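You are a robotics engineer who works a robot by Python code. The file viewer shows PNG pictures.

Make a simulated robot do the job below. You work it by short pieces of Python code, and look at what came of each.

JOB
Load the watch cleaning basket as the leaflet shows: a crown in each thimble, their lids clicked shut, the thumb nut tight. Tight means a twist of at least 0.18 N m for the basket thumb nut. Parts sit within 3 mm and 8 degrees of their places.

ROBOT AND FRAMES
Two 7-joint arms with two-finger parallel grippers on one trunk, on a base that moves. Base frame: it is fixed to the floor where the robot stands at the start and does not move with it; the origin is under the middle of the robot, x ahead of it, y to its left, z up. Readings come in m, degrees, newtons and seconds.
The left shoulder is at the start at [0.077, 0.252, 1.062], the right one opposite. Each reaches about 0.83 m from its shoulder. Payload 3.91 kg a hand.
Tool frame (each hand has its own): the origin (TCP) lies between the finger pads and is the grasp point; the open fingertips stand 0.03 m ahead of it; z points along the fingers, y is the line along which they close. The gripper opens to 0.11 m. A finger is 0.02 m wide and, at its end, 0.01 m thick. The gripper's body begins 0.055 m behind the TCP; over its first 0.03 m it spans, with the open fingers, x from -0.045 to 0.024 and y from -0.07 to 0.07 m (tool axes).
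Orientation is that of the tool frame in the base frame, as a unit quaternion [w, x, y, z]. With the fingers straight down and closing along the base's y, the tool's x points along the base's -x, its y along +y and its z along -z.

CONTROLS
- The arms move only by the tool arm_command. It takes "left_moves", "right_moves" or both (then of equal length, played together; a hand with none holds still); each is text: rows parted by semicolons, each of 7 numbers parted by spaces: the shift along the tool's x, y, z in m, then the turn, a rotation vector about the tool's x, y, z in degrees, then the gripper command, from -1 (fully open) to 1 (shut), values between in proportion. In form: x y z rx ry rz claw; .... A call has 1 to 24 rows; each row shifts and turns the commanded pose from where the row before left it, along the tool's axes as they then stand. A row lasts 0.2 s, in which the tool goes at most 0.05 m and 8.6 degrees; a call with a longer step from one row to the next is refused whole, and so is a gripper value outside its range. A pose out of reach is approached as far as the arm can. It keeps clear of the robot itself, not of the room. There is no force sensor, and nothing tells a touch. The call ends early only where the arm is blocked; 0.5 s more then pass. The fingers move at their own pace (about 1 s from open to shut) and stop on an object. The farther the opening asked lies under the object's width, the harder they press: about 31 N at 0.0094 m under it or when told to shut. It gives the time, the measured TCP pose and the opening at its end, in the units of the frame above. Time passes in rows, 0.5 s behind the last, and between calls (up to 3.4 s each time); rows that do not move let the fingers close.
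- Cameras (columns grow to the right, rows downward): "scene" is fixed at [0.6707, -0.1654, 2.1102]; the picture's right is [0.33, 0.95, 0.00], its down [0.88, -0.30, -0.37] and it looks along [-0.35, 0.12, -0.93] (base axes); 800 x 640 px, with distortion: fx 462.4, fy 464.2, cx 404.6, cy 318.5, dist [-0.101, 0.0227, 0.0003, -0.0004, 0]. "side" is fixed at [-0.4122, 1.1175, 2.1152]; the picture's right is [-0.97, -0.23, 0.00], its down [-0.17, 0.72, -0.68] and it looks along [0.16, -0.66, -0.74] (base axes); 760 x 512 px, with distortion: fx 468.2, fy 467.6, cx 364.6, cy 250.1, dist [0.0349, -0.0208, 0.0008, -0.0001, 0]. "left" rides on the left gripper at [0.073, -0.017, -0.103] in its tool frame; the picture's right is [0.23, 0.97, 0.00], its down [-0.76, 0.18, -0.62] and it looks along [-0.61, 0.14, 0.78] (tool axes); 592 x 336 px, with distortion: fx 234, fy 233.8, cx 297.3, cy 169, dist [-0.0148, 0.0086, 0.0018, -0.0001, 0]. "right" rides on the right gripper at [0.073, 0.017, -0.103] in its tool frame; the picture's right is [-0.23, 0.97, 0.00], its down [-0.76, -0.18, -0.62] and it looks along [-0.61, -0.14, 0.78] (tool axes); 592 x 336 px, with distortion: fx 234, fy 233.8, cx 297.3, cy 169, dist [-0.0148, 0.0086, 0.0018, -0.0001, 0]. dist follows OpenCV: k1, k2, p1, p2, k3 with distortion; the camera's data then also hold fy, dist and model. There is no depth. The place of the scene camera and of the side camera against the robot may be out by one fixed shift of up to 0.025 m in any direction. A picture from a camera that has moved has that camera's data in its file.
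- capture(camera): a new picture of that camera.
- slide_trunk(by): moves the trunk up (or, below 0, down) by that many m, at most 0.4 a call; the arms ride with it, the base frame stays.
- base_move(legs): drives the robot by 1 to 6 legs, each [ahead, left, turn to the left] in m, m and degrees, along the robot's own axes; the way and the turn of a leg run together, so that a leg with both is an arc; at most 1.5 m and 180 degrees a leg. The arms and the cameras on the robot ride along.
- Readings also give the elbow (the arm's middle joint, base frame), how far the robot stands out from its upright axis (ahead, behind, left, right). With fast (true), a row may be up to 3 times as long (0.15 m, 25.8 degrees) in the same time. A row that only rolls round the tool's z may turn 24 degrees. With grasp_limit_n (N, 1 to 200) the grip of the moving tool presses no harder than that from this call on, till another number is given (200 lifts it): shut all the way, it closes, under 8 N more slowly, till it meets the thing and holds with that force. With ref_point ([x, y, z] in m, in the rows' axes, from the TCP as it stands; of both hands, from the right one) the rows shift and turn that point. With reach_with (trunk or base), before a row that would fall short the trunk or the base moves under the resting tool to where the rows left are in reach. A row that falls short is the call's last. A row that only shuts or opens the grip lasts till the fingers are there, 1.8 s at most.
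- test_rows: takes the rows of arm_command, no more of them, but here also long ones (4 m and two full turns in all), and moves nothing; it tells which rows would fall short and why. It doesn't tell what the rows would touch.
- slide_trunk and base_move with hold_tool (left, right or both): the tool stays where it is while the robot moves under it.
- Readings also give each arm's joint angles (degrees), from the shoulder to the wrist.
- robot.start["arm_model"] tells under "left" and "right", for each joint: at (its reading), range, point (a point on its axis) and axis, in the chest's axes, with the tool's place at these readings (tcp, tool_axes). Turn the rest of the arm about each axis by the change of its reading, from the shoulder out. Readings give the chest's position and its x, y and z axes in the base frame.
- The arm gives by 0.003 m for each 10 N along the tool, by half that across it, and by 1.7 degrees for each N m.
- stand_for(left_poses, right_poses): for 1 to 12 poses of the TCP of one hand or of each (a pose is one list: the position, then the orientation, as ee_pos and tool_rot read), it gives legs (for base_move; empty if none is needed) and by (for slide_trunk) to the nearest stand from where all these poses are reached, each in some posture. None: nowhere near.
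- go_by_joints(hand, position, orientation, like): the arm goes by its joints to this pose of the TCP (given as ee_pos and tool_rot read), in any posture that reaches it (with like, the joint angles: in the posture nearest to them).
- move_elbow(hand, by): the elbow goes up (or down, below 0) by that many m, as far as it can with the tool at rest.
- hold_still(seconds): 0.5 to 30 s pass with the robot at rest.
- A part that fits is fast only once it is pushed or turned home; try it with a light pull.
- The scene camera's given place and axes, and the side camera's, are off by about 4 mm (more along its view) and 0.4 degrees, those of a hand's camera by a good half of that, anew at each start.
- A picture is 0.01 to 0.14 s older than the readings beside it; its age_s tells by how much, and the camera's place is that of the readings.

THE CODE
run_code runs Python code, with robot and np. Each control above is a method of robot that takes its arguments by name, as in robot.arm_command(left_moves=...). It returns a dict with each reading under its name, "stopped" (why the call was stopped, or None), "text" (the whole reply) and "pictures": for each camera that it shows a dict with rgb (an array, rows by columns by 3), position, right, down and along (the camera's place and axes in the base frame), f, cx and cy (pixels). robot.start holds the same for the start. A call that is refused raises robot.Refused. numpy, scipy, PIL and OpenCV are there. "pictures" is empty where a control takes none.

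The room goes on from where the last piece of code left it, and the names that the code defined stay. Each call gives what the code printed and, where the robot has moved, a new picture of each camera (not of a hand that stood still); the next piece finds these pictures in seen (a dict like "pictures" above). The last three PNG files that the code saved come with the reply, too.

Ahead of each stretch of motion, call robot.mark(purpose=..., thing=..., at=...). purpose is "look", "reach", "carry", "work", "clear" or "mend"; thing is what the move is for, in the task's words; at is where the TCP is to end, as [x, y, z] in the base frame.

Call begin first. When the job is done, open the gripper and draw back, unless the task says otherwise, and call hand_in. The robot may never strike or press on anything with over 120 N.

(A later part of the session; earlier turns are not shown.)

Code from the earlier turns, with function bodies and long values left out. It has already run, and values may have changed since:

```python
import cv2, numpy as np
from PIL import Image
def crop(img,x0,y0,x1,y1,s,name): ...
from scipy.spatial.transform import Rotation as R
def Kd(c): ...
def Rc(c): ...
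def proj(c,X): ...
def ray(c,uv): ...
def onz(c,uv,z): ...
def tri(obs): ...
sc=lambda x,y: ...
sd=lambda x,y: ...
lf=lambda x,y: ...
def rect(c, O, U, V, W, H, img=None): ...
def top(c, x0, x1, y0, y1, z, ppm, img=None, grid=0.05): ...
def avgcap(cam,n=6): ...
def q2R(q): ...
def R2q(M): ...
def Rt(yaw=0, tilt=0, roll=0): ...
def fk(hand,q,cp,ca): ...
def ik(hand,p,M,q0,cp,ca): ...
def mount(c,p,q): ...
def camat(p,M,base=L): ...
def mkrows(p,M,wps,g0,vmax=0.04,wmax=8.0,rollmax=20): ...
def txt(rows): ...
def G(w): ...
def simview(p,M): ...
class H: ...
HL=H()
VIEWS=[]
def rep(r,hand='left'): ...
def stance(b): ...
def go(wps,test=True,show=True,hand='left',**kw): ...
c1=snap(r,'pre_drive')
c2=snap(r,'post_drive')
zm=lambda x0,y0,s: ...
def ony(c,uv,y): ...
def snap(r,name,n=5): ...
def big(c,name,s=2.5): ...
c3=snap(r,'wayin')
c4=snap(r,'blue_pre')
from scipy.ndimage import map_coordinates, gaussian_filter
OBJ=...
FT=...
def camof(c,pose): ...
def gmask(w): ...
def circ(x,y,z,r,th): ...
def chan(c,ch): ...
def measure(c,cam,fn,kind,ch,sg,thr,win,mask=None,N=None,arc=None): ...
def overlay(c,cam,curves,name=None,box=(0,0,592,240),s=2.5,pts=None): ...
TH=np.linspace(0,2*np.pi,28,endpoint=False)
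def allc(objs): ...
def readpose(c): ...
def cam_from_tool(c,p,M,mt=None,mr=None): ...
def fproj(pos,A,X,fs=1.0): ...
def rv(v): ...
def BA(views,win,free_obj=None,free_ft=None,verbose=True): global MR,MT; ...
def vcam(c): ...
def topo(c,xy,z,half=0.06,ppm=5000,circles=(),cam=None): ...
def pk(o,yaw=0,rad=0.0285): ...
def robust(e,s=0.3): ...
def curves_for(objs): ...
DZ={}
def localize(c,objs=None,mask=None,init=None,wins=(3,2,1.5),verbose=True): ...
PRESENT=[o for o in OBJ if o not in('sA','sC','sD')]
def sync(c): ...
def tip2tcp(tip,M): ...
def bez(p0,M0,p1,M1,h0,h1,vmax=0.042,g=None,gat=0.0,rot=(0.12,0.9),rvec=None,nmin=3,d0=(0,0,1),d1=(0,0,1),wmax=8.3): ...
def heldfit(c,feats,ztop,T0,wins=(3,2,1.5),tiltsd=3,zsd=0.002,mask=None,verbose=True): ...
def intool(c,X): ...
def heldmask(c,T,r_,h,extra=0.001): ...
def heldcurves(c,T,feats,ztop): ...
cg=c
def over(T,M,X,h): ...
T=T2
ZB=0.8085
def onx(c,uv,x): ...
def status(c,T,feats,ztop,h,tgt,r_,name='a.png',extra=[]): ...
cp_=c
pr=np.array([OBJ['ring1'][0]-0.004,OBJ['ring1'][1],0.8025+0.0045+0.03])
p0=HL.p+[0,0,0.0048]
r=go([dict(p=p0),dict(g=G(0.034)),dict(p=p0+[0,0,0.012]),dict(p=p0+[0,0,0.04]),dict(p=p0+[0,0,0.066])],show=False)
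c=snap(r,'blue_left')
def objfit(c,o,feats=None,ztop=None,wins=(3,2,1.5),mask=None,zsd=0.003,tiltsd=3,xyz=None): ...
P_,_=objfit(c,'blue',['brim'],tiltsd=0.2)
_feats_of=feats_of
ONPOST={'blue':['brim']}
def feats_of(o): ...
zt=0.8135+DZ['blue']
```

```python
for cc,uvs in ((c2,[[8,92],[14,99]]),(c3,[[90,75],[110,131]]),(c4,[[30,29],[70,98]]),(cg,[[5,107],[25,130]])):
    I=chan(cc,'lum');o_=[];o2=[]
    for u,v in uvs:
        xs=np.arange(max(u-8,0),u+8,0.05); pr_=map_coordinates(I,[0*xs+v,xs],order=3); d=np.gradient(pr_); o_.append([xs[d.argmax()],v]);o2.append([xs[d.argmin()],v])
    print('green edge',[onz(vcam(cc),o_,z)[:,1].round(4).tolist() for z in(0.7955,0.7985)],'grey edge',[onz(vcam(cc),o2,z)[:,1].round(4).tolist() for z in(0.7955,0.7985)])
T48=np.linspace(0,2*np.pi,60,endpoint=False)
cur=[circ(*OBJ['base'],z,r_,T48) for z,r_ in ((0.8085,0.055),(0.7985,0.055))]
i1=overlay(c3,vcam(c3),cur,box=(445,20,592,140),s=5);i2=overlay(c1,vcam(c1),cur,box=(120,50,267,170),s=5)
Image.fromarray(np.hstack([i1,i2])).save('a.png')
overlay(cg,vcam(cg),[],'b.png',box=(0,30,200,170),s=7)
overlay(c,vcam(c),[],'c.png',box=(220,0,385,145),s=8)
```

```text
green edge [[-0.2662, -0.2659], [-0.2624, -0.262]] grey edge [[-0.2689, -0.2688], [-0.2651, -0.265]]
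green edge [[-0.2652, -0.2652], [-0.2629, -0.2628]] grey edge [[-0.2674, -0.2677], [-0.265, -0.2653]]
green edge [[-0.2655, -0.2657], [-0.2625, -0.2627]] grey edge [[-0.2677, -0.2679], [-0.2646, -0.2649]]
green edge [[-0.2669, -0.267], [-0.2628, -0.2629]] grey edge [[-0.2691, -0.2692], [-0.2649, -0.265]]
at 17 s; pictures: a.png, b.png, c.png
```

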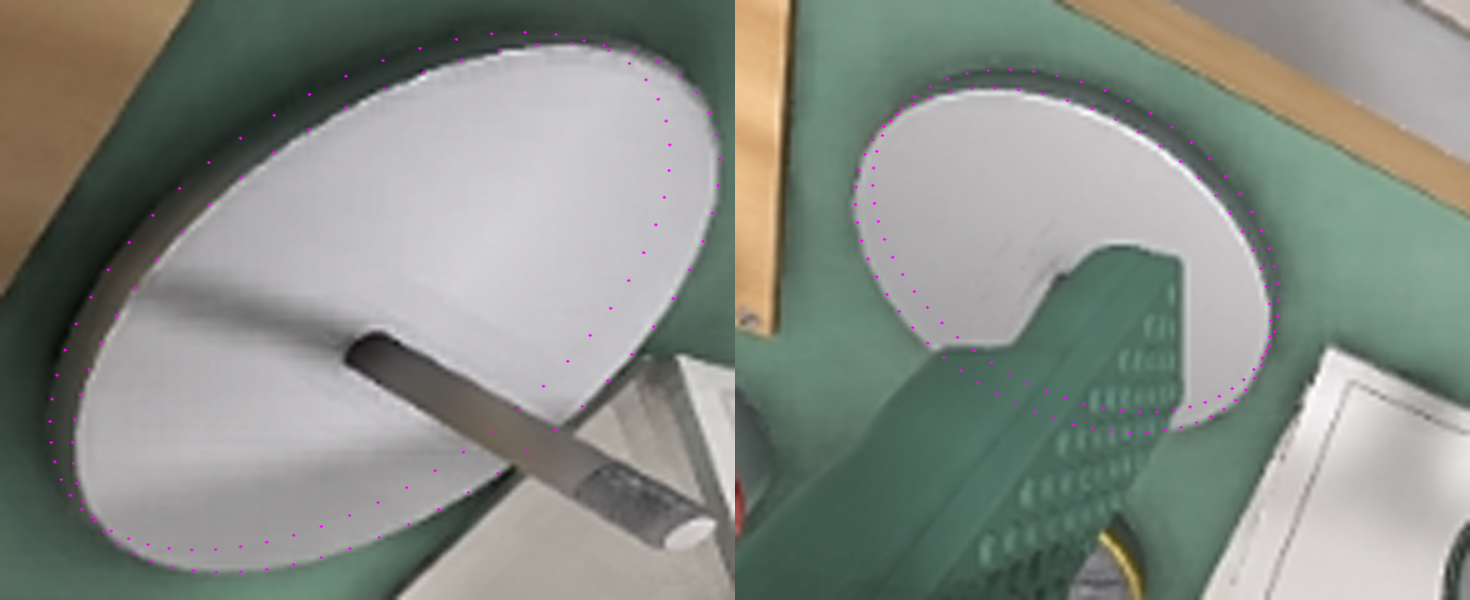

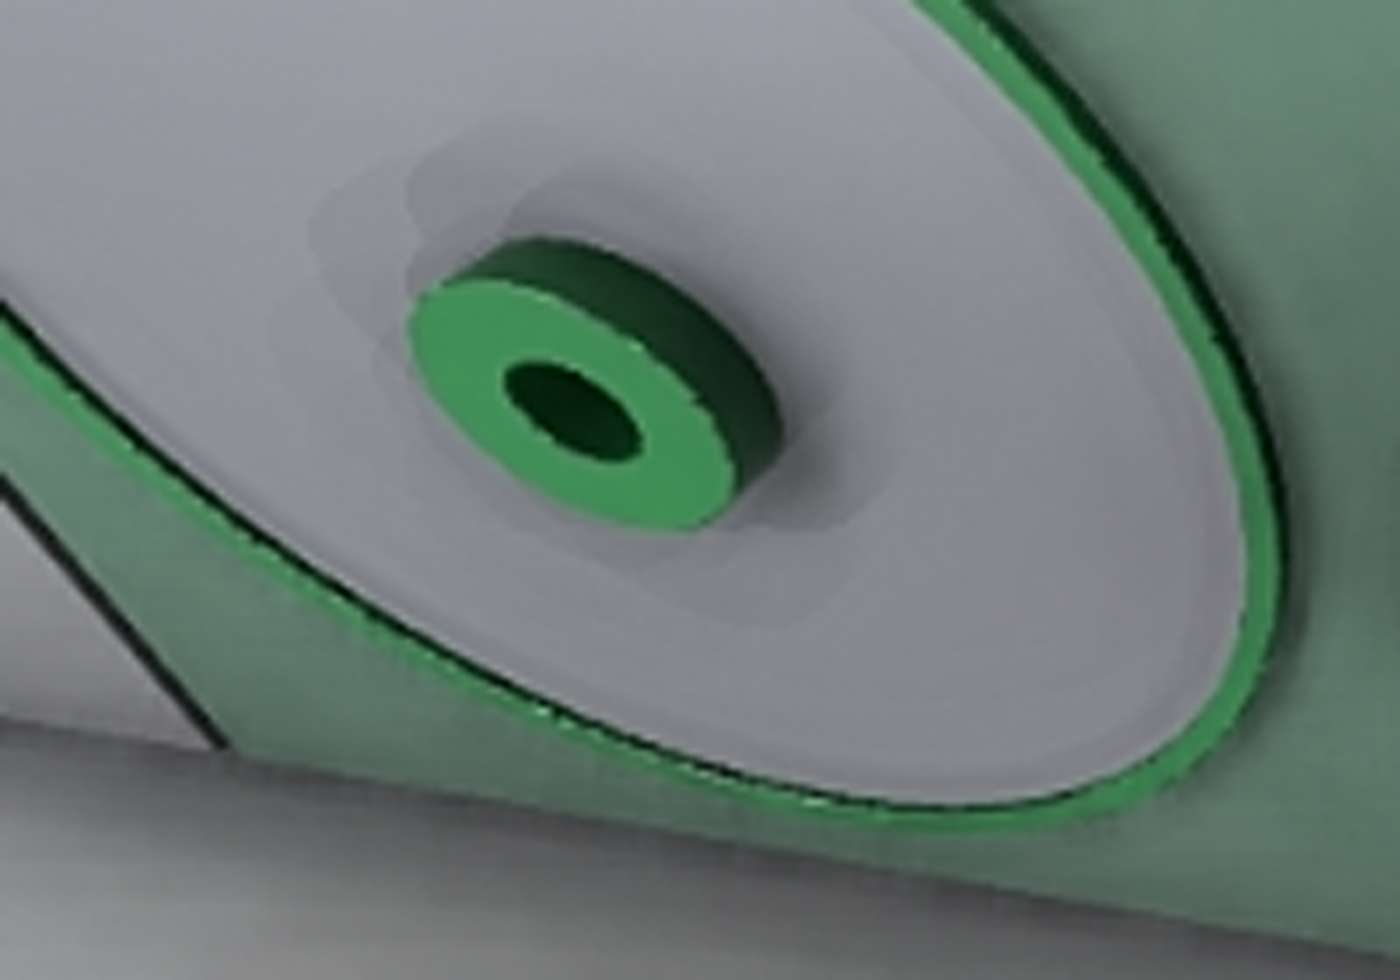

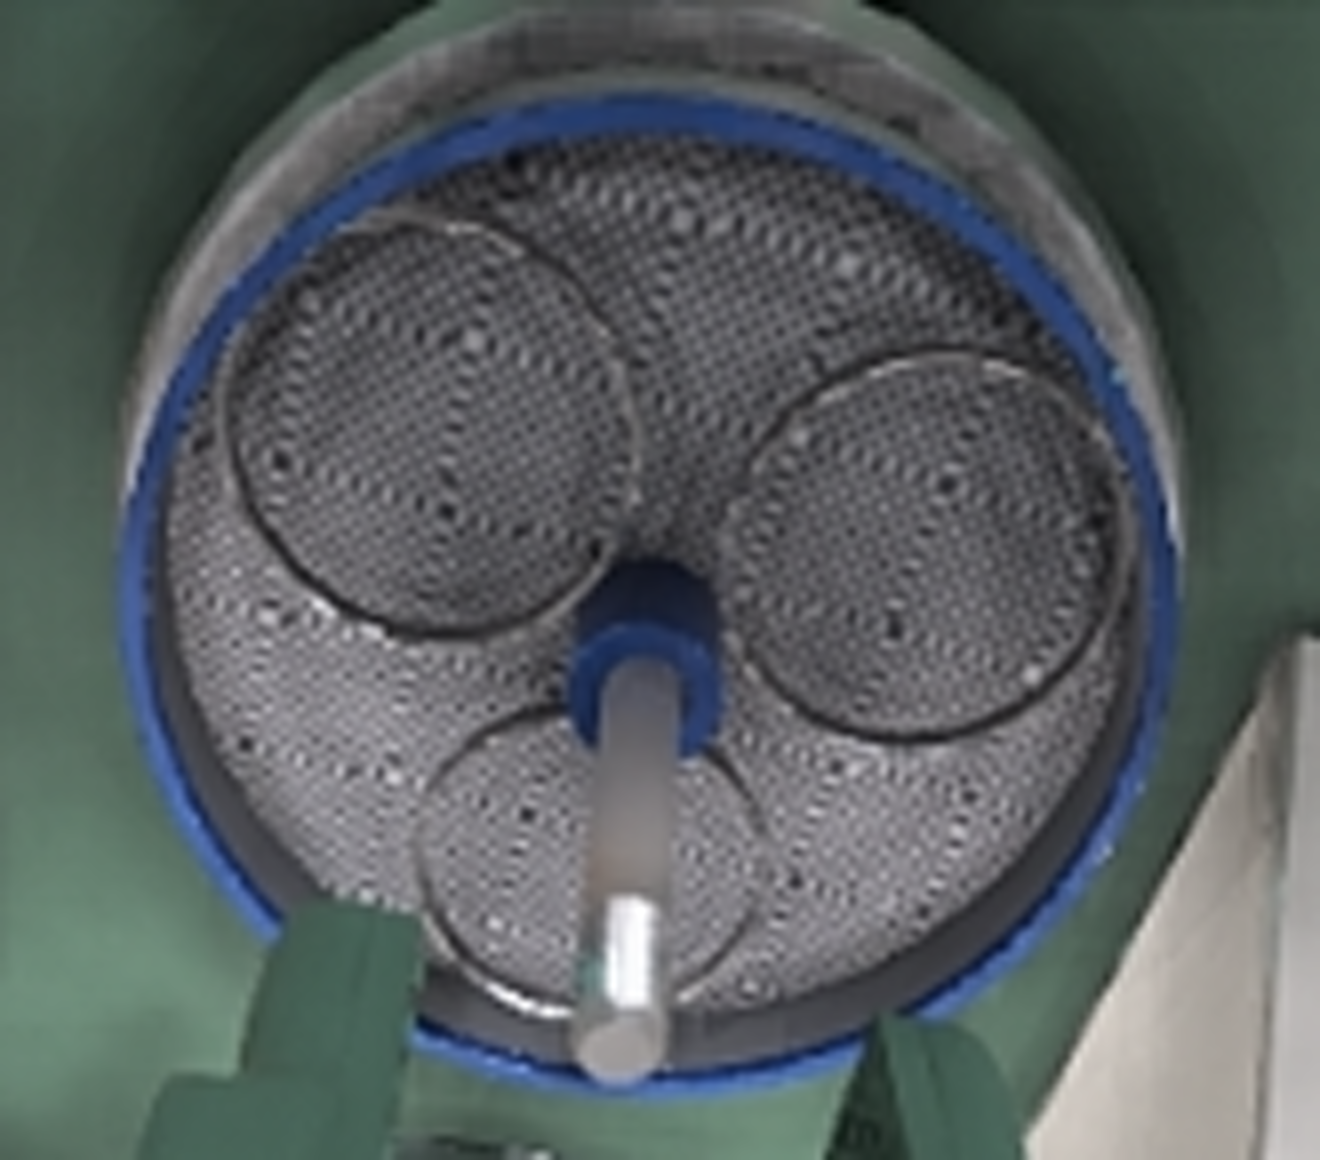

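```python
cl=c; sync(c)
M=Rt(0,0)
robot.mark(purpose='reach',thing='brass ring',at=list(pr))
wp=bez(HL.p,HL.M,pr+[0,0,0.0],M,0.02,0.07,g=G(0.05))
print(np.array([w['p'] for w in wp]))
r=go(wp); c=snap(r,'ring1_at'); PRESENT.remove('blue'); localize(c)
objfit(c,'blue',['brim']); objfit(c,'base'); objfit(c,'ring1')
cur=[circ(*OBJ['base'],z,r_,T48) for z,r_ in ((0.8085,0.055),(0.8085,0.0507),(0.823,0.0507))]
overlay(c,vcam(c),cur,'a.png',box=(410,20,592,190),s=6); overlay(c,vcam(c),allc(PRESENT),'b.png')
```

```text
[[0.6067 0.1665 0.9194]
 [0.6201 0.1382 0.9154]
 [0.6362 0.1042 0.8993]
 [0.6491 0.0767 0.8722]
 [0.6537 0.0672 0.8472]
 [0.654  0.0664 0.837 ]]
left t 19.0 stop None p [0.6542 0.065  0.8361] dp mm [ 0.2 -1.4 -0.9] dR [-0.   -0.   -0.34] w 0.0505 q [119.2, 47.8, -92.3, 109.1, -93.6, 86.4, -100.9]
  cam-derived dp [ 0.7 -1.1 -0.2] dR [ 0.08 -0.21 -0.31]
  loc ring1_at [0.6553 0.0653 0.8365] n 585 med 0.19 sd [0.06 0.04 0.09] vs read [ 0.7  0.3 -0. ] vs cmd [ 1.27 -1.07 -0.52] [ 0.16  0.01 -0.22]
   blue [0.6072 0.1751 0.8252] vs expected [ 0.18  0.21 -0.18] tilt [ 0.1 -0.1]
   base [0.6075 0.1735 0.8086] vs expected [ 0.48 -1.21 -0.12] tilt [0.4 1.3]
   ring1 [0.6576 0.0663 0.8122] vs expected [-0.42 -0.06  0.73] tilt [0.3 0. ]
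at 19 s; pictures: scene, left, side, a.png, b.png
```

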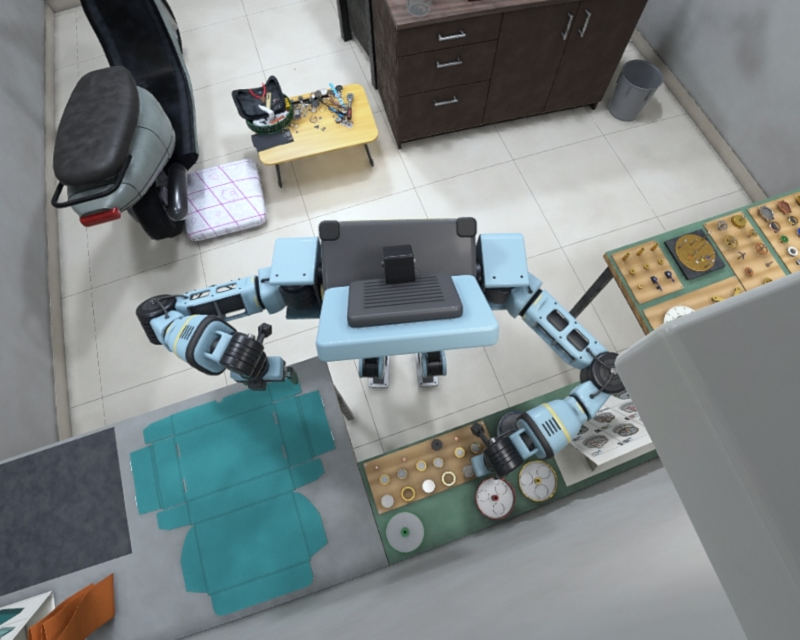

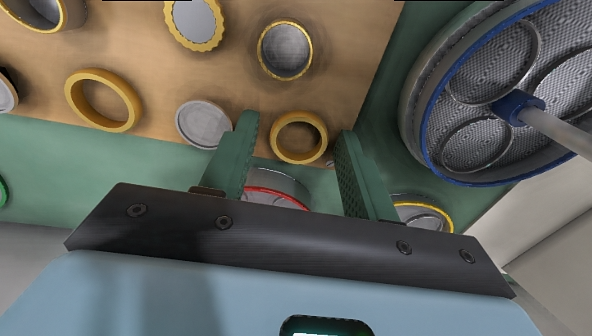

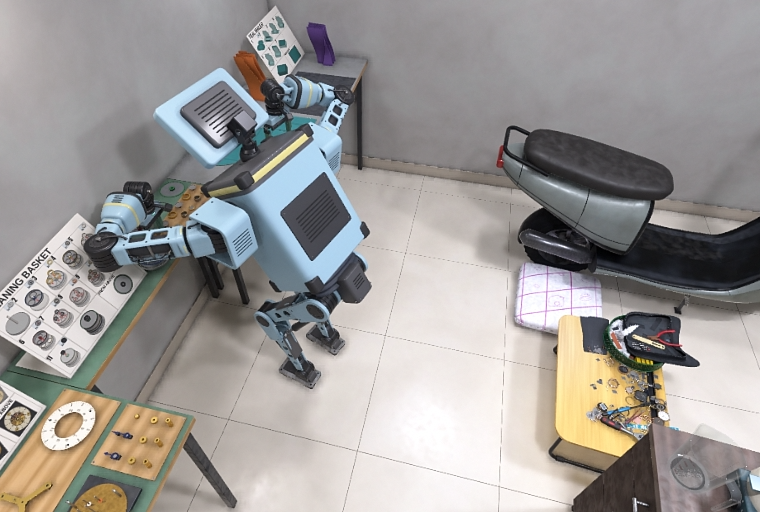

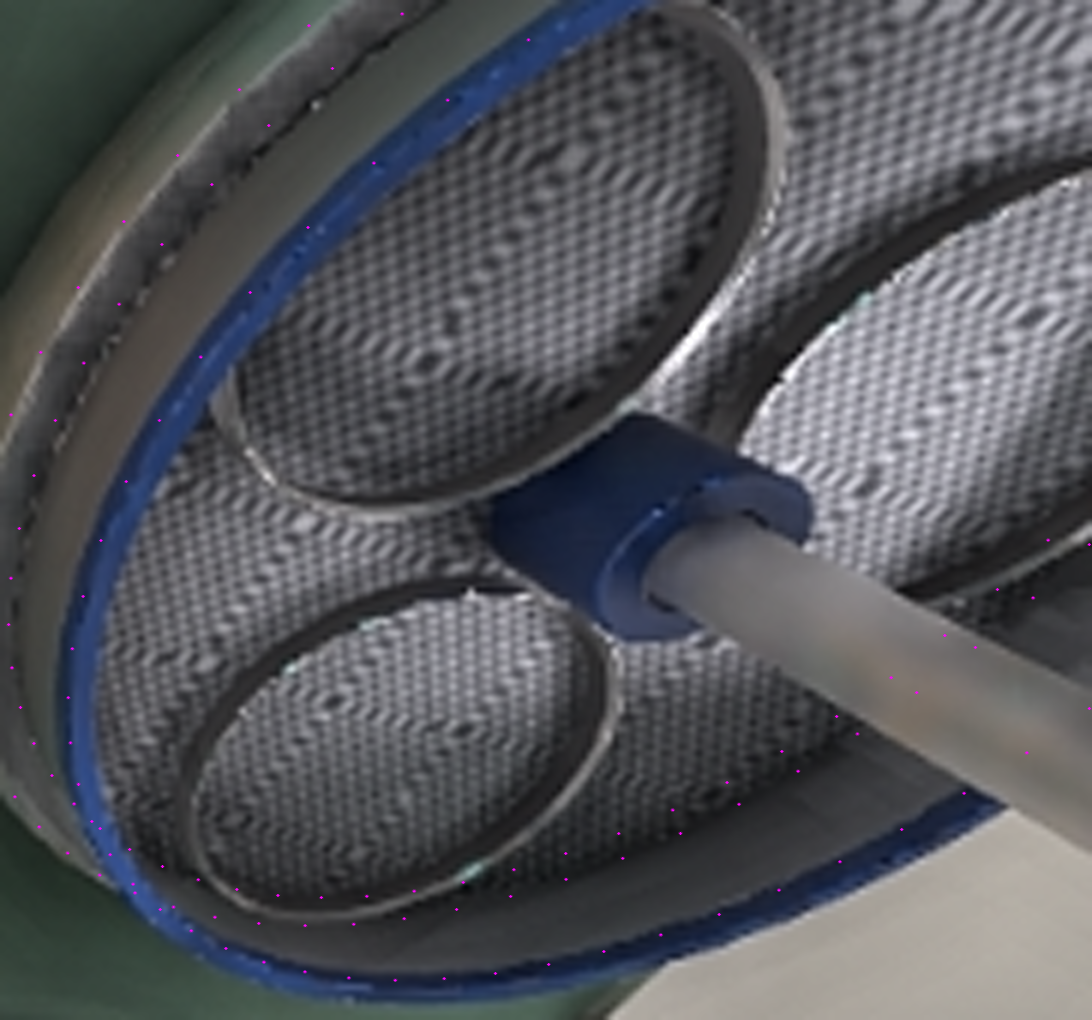

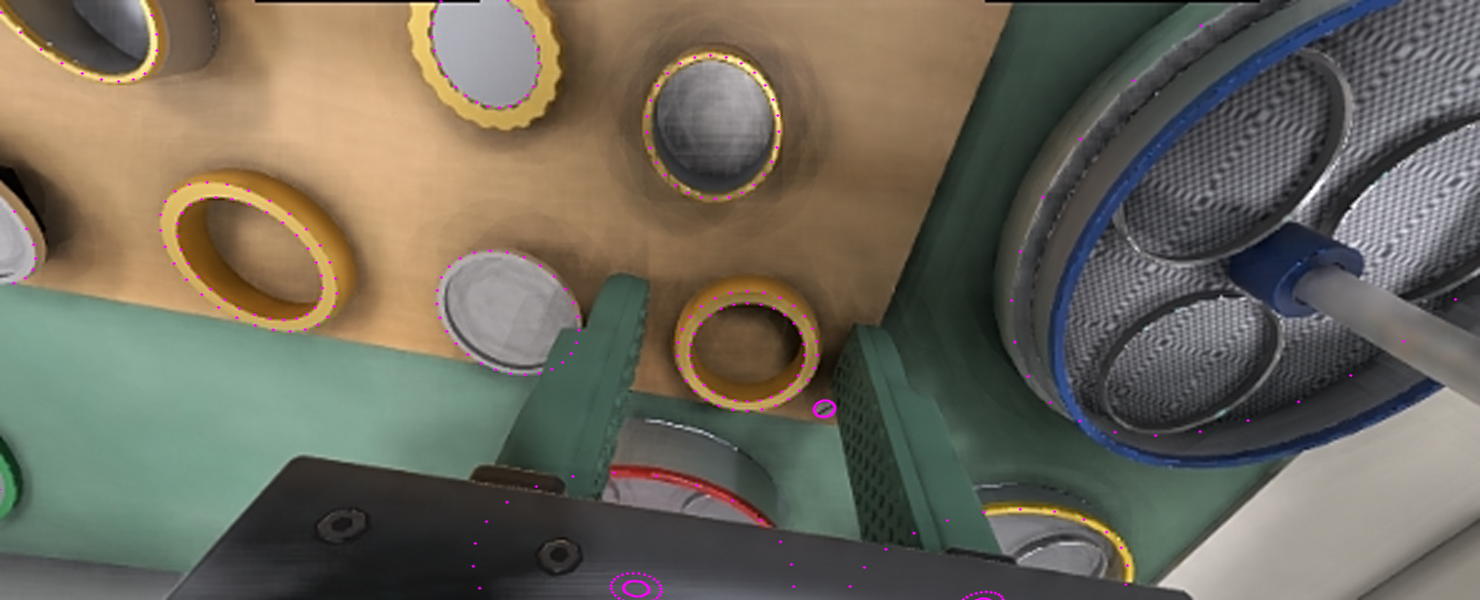

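```python
DZ['blue']=0.0123;OBJ['blue']=[0.6071,0.1750];PRESENT.append('blue')
ZBOARD=0.8025
def postmask(c,m,z0=0.82,cam=None):
    cam=cam or cam_from_tool(c,*readpose(c))
    X=np.vstack([circ(*OBJ['base'],z,0.0048,TH) for z in np.linspace(z0,0.883,6)])
    X=X[(X-cam['position'])@cam['along']>0.015]
    if len(X)>3:
        u=proj(cam,X); u=u[(abs(u)<1500).all(1)]
        if len(u)>3: cv2.fillConvexPoly(m,cv2.convexHull(np.int32(u.round())),1)
    return m
def status(c,T,feats,ztop,h,tgt,r_,name='a.png',extra=[],tiltsd=3,zsd=0.002,box=(0,0,592,240),s=2.5):
    T2=heldfit(c,feats,ztop,T,mask=postmask(c,gmask(c['w']-0.002)),tiltsd=tiltsd,zsd=zsd); localize(c,mask=postmask(c,heldmask(c,T2,r_,h)))
    if name: overlay(c,vcam(c),allc(PRESENT)+heldcurves(c,T2,feats,ztop)+extra,name,box=box,s=s)
    d=(c['tp']+c['tM']@(T2[0]-h*T2[1][:,2])-tgt)
    print('  part bottom - target',d*1e3,'axis',np.degrees(c['tM']@T2[1][:,2])[:2]); return T2,d
def seat(i,o='blue',yaw=0): return np.array(pk(o,yaw)[i])
FB=0.8122
T=intool(c,[*OBJ['ring1'],0.8117]);T[0][1]=0
tgt=np.r_[seat(0),FB]; M=Rt(0,0); HRING=0.0092
p1=over(T,M,tgt+[0,0,0.0065],HRING)
# keep the command's own pose; only the long-run offset is taken from the picture
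HL.p=HL.p+0.5*(c['tp']-HL.p);HL.M=R.from_matrix([HL.M,c['tM']]).mean().as_matrix()
wp=bez(HL.p,HL.M,p1,M,0.055,0.05,vmax=0.03)
print(np.array([w['p']+M@T[0]-[0,0,HRING] for w in wp]))
robot.mark(purpose='carry',thing='brass ring',at=list(p1-[0,0,0.0065]))
PRESENT.remove('ring1')
r=go([dict(g=1)]+wp,grasp_limit_n=10); c=snap(r,'ring1_over')
T,d=status(c,T,['ringi','ringo'],0.8115,HRING,tgt,0.018,extra=[circ(*seat(0),FB+0.003,0.02,TH)])
```

```text
[[0.6572 0.0666 0.8108]
 [0.6555 0.0752 0.8281]
 [0.6515 0.0952 0.8429]
 [0.6468 0.119  0.8499]
 [0.6418 0.1438 0.8496]
 [0.6374 0.1662 0.8394]
 [0.6357 0.1744 0.825 ]
 [0.6356 0.175  0.8187]]
left t 22.4 stop None p [0.6327 0.1763 0.8543] dp mm [-0.2  1.3  1.6] dR [-0.   -0.11  0.11] w 0.0355 q [119.5, 67.6, -90.8, 120.5, -92.6, 87.6, -109.0]
  cam-derived dp [-0.4 -0.4  0.2] dR [-0.06 -0.14  0.11]
  held [-2.371   0.0655 24.8162] shift [-0.36  0.07 -0.04] tilt [0.15 0.59] n 51 med 0.10 sd [1.03 0.12 1.65 2.26 2.07]
  loc ring1_over [0.6334 0.1754 0.8534] n 284 med 0.19 sd [0.1  0.08 0.11] vs read [ 0.7 -0.1 -0.3] vs cmd [0.5  0.35 0.7 ] [-0.05  0.06 -0.01]
  part bottom - target [0.0746 0.292  7.156 ] axis [0.2038 0.8012]
at 22 s; pictures: scene, left, side, a.png
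```

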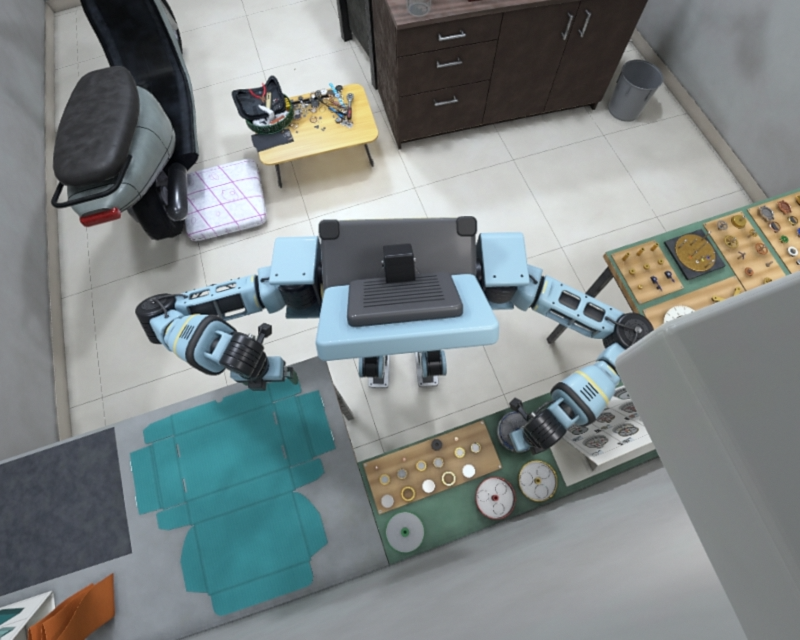

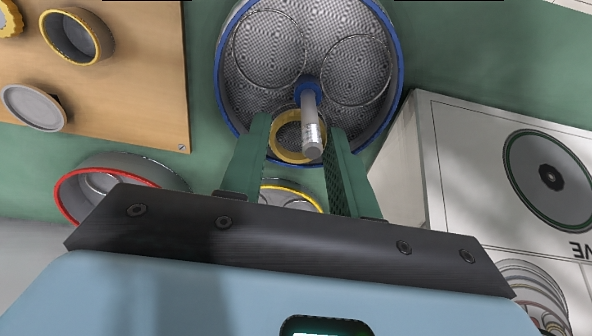

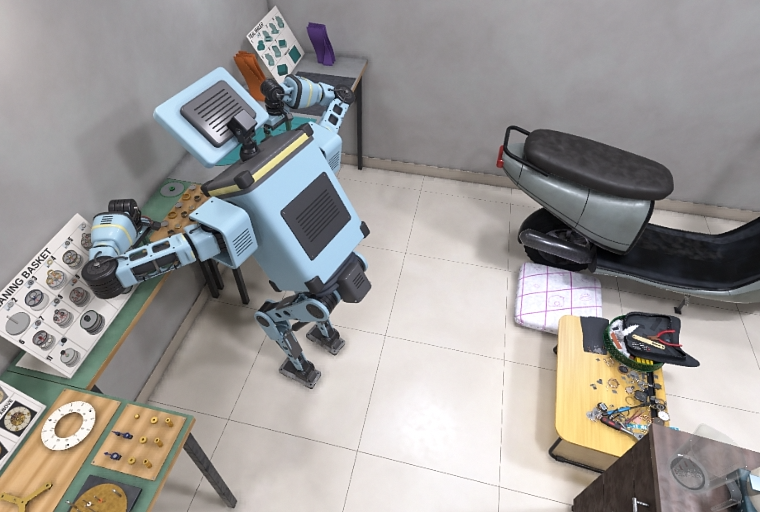

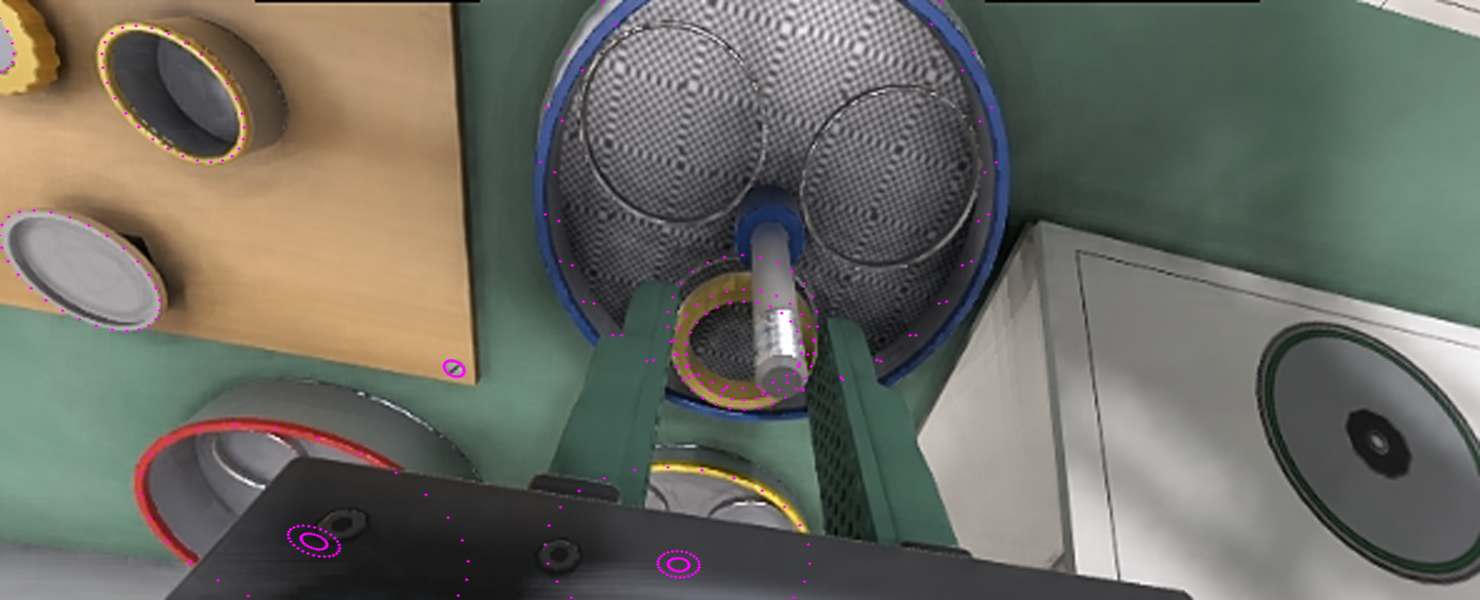

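```python
PRESENT.remove('base')
def lower(c,T,tgt,h,feats,ztop,r_,name,press=0.0003,v=0.004,**kw):
    sync(c); p1=over(T,HL.M,tgt-[0,0,press],h)
    dz=HL.p[2]-p1[2]
    r=go([dict(p=np.r_[p1[:2],HL.p[2]-0.25*dz]),dict(p=p1,v=v)]); c=snap(r,name)
    T,d=status(c,T,feats,ztop,h,tgt,r_,**kw); return c,T,d
c,T,d=lower(c,T,tgt,HRING,['ringi','ringo'],0.8115,0.018,'ring1_down',zsd=0.0005,tiltsd=1)
assert abs(d[2])<0.0012 and np.hypot(*d[:2])<0.0012
def leave_and_reach(thing,nxt,wrel,p1,M1,w1,up=0.02,h0=0.05,h1=0.06,rot=(0.12,0.85),vmax=0.042,pre=[],gat=0.3,**kw):
    robot.mark(purpose='clear',thing=thing,at=list(HL.p+[0,0,up]))
    p0=HL.p+[0,0,up]
    go(pre+[dict(g=G(wrel)),dict(p=p0,v=0.015)],show=False) if False else None
    wp=pre+[dict(g=G(wrel)),dict(p=HL.p+[0,0,up*0.35]),dict(p=p0)]
    r=go(wp,show=False)
    robot.mark(purpose='reach',thing=nxt,at=list(p1))
    return go(bez(HL.p,HL.M,p1,M1,h0,h1,g=G(w1),gat=gat,rot=rot,vmax=vmax),**kw)
OBJ['ring1']=list(tgt[:2]);DZ['ring1']=FB-ZBOARD
pr=np.array([OBJ['ring2'][0]+0.004,OBJ['ring2'][1],ZBOARD+0.0042+0.03])
r=leave_and_reach('brass ring','brass ring',0.043,pr,Rt(0,0),0.05,up=0.025,h0=0.03,h1=0.05)
c=snap(r,'ring2_at'); localize(c); objfit(c,'ring2');objfit(c,'ring1');overlay(c,vcam(c),allc(PRESENT),'b.png')
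```

```text
left t 23.1 stop None p [0.6317 0.1768 0.8483] dp mm [-1.6  1.7  2.4] dR [ 0.05 -0.41  0.24] w 0.0355 q [118.7, 67.6, -91.0, 120.4, -93.4, 87.0, -109.0]
  cam-derived dp [-0.9  0.7  2. ] dR [ 0.06 -0.32  0.37]
  held [-2.3784  0.0482 24.8571] shift [ 0.01 -0.02 -0.04] tilt [ 0.14 -0.04] n 47 med 0.10 sd [0.32 0.09 0.48 1.52 1.05]
  loc ring1_down [0.6333 0.1758 0.8478] n 249 med 0.19 sd [0.12 0.09 0.11] vs read [ 1.  -0.8 -0.6] vs cmd [0.04 0.68 1.86] [ 0.06 -0.16  0.2 ]
  part bottom - target [0.1239 0.7116 1.5221] axis [0.1795 0.6995]
Traceback (most recent call last):
  File "code30", line 9, in <module>
    assert abs(d[2])<0.0012 and np.hypot(*d[:2])<0.0012
           ^^^^^^^^^^^^^^^^^^^^^^^^^^^^^^^^^^^^^^^^^^^^
AssertionError
at 23 s; pictures: scene, left, side, a.png
```

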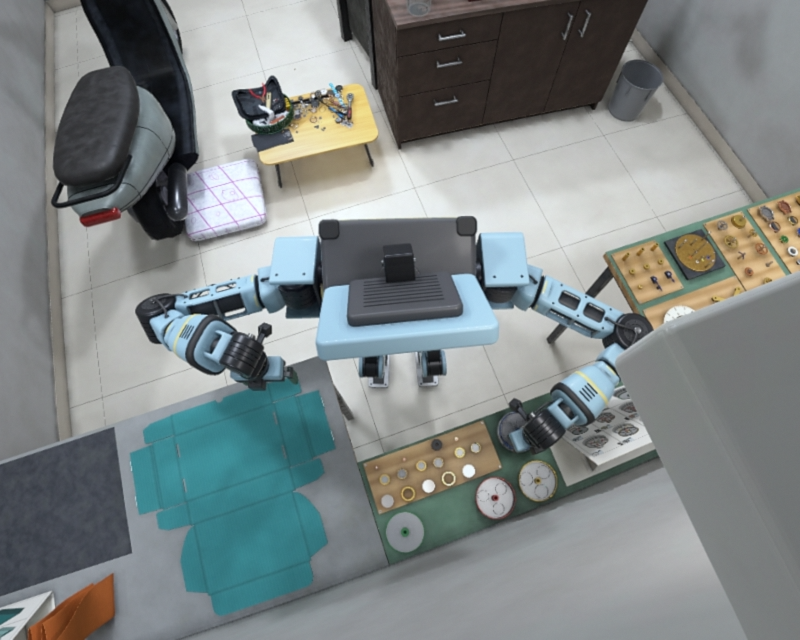

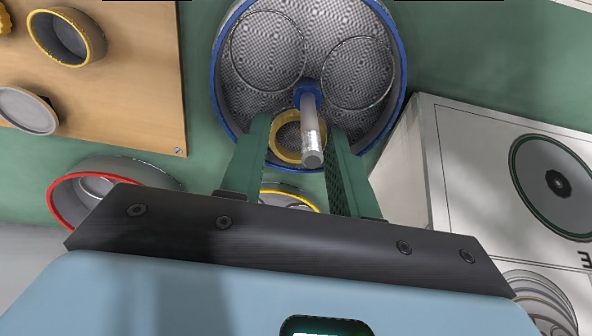

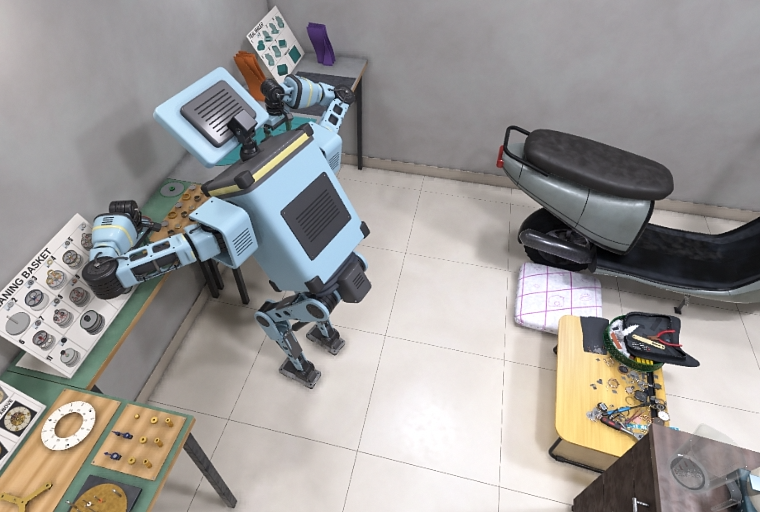

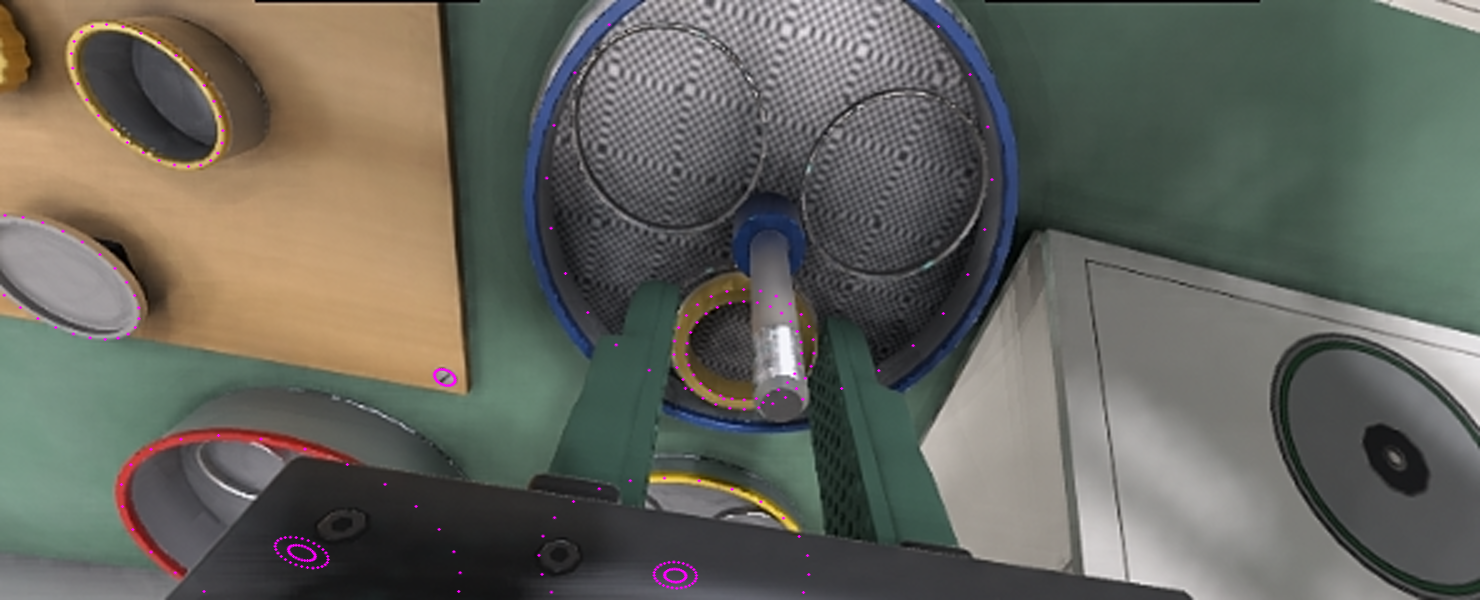

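```python
def allc(objs): return [circ(*OBJ[o],FT[f][0]+DZ.get(o,0),FT[f][1],TH) for o in objs for f in feats_of(o)]
V={c_['name']:c_ for c_ in VIEWS}
ca=V['ring1_at']
cur=[circ(*OBJ['ring2'],z,r_,T48) for z,r_ in ((0.8117,0.018),(0.8025,0.018),(0.8025,0.0145))]
i1=overlay(ca,vcam(ca),cur,box=(55,58,150,140),s=8)
cur=[circ(*OBJ['th1'],z,r_,T48) for z,r_ in ((0.817,0.013),(0.8025,0.013))]
i2=overlay(c,vcam(c),cur,box=(20,0,115,82),s=8)
Image.fromarray(np.hstack([i1,i2])).save('a.png')
cur=[circ(*seat(0),FB+0.003,0.020,T48)]
i1=overlay(V['ring1_over'],vcam(V['ring1_over']),[],box=(255,90,345,175),s=8);i2=overlay(c,vcam(c),[],box=(255,90,345,175),s=8)
Image.fromarray(np.hstack([i1,i2])).save('b.png')
objfit(c,'blue',['brim'],mask=postmask(c,gmask(c['w'])))
```

```text
blue [0.6069 0.1749 0.8258] vs expected [-0.18 -0.15  0.46] tilt [0.1 0.2]
at 23 s; pictures: a.png, b.png
```

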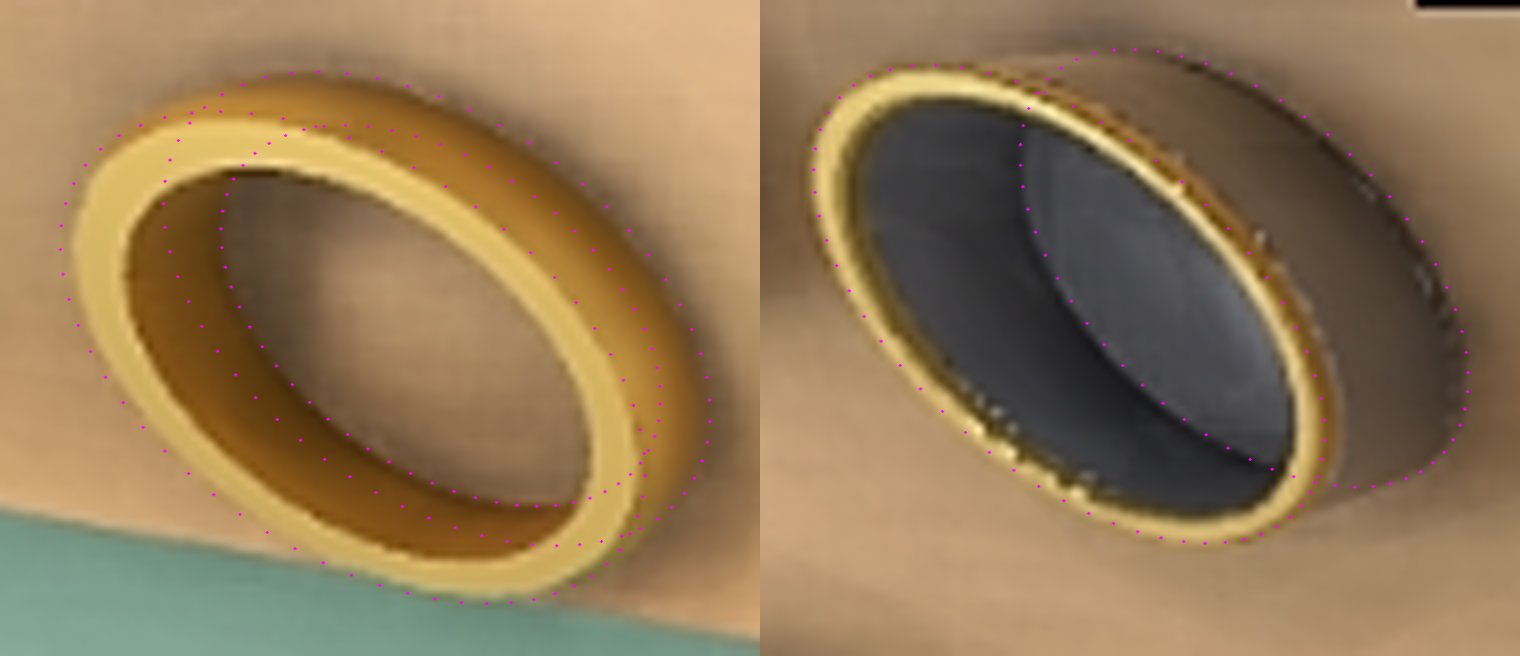

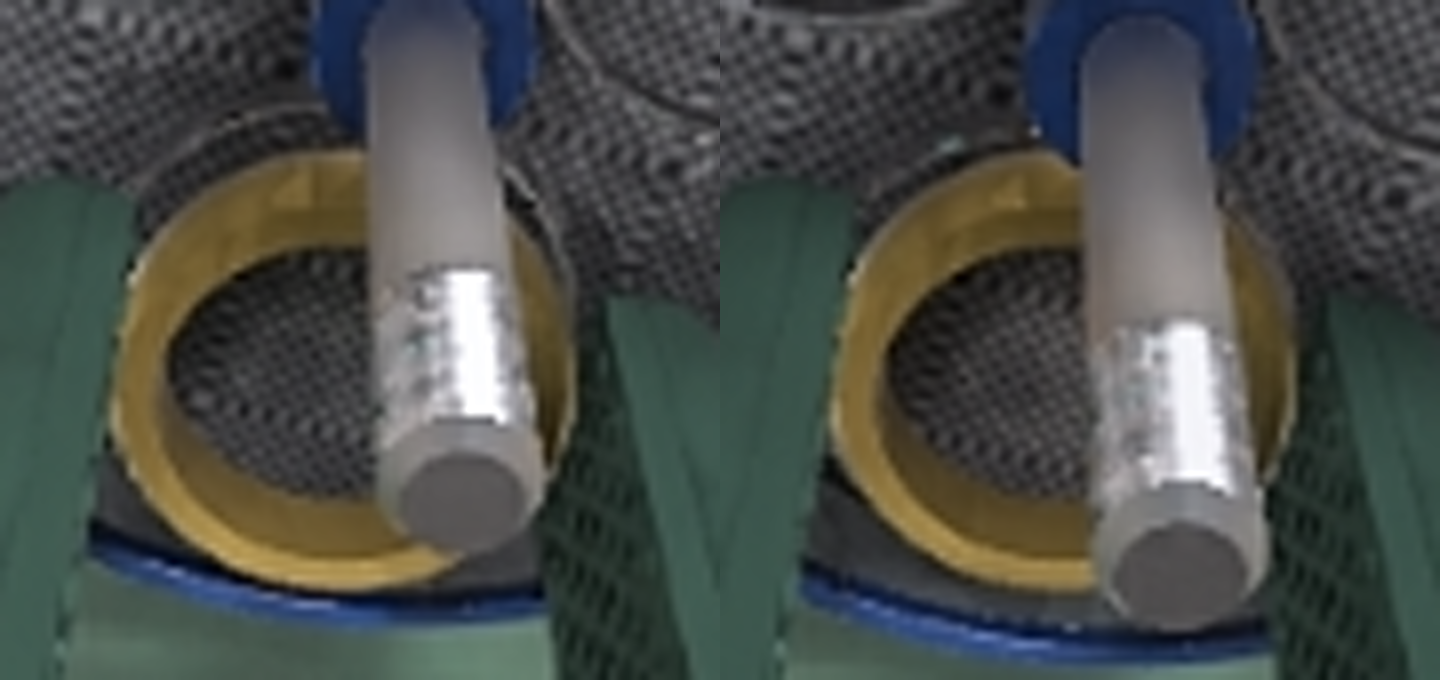

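```python
def leave(thing,wrel,up,unload=0.0):
    robot.mark(purpose='clear',thing=thing,at=list(HL.p+[0,0,up]))
    p0=HL.p+[0,0,unload]
    return ([dict(p=p0)] if unload>0.0005 else [])+[dict(g=G(wrel)),dict(p=p0+[0,0,up*0.3]),dict(p=p0+[0,0,up])],p0+[0,0,up]
OBJ['ring1']=list(tgt[:2]);DZ['ring1']=FB-ZBOARD
wp,p0=leave('brass ring',0.043,0.028)
r=go(wp,show=False); c=snap(r,'ring1_left'); localize(c,mask=postmask(c,gmask(c['w']))); objfit(c,'ring1',mask=postmask(c,gmask(c['w'])))
pr=np.array([OBJ['ring2'][0]+0.004,OBJ['ring2'][1],ZBOARD+0.0042+0.03])
robot.mark(purpose='reach',thing='brass ring',at=list(pr))
r=go(bez(HL.p,HL.M,pr,Rt(0,0),0.02,0.06,g=G(0.05),gat=0.3))
c=snap(r,'ring2_at'); localize(c); objfit(c,'ring2');objfit(c,'ring1');overlay(c,vcam(c),allc(PRESENT+['ring1']),'b.png')
cc=VIEWS[-2];overlay(cc,vcam(cc),allc(['ring1','blue']),'a.png',box=(220,30,400,170),s=6)
```

```text
cam-derived dp [-1.  -2.9 -0.2] dR [-0.02 -0.38  0.26]
  loc ring1_left [0.633  0.1748 0.8744] n 312 med 0.11 sd [0.14 0.12 0.13] vs read [-0.1  1.1  0.2] vs cmd [-0.34 -0.28  0.47] [ 0.05 -0.19  0.16]
   ring1 [0.6349 0.1756 0.8222] vs expected [-0.68  0.62  1.03] tilt [1.4 0.6]
left t 26.5 stop None p [ 0.6605 -0.047   0.8358] dp mm [-1.6  0.7 -0.9] dR [ 0.   -0.23  0.23] w 0.0502 q [120.5, 28.6, -93.3, 94.6, -92.2, 86.0, -95.8]
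  cam-derived dp [-1.8 -0.4 -2.3] dR [ 0.06 -0.21  0.25]
  loc ring2_at [ 0.661  -0.0479  0.8356] n 859 med 0.20 sd [0.03 0.03 0.03] vs read [ 0.5 -0.6  0.4] vs cmd [-1.05 -0.27 -1.09] [ 0.03 -0.19  0.2 ]
   ring2 [ 0.6577 -0.0477  0.8122] vs expected [-0.38 -0.09  0.7 ] tilt [0.4 0.5]
Traceback (most recent call last):
  File "code32", line 12, in <module>
    c=snap(r,'ring2_at'); localize(c); objfit(c,'ring2');objfit(c,'ring1');overlay(c,vcam(c),allc(PRESENT+['ring1']),'b.png')
                                                         ~~~~~~^^^^^^^^^^^
  File "code26", line 5, in objfit
    t,A=heldfit(c,feats,ztop,intool(c,X),wins=wins,mask=mask,verbose=False,zsd=zsd,tiltsd=tiltsd)
        ~~~~~~~^^^^^^^^^^^^^^^^^^^^^^^^^^^^^^^^^^^^^^^^^^^^^^^^^^^^^^^^^^^^^^^^^^^^^^^^^^^^^^^^^^
  File "code20", line 27, in heldfit
    X,u,nn=[np.vstack([o[i] for o in obs]) for i in range(3)]
            ~~~~~~~~~^^^^^^^^^^^^^^^^^^^^^
ValueError: need at least one array to concatenate
at 26 s; pictures: scene, left, side
```

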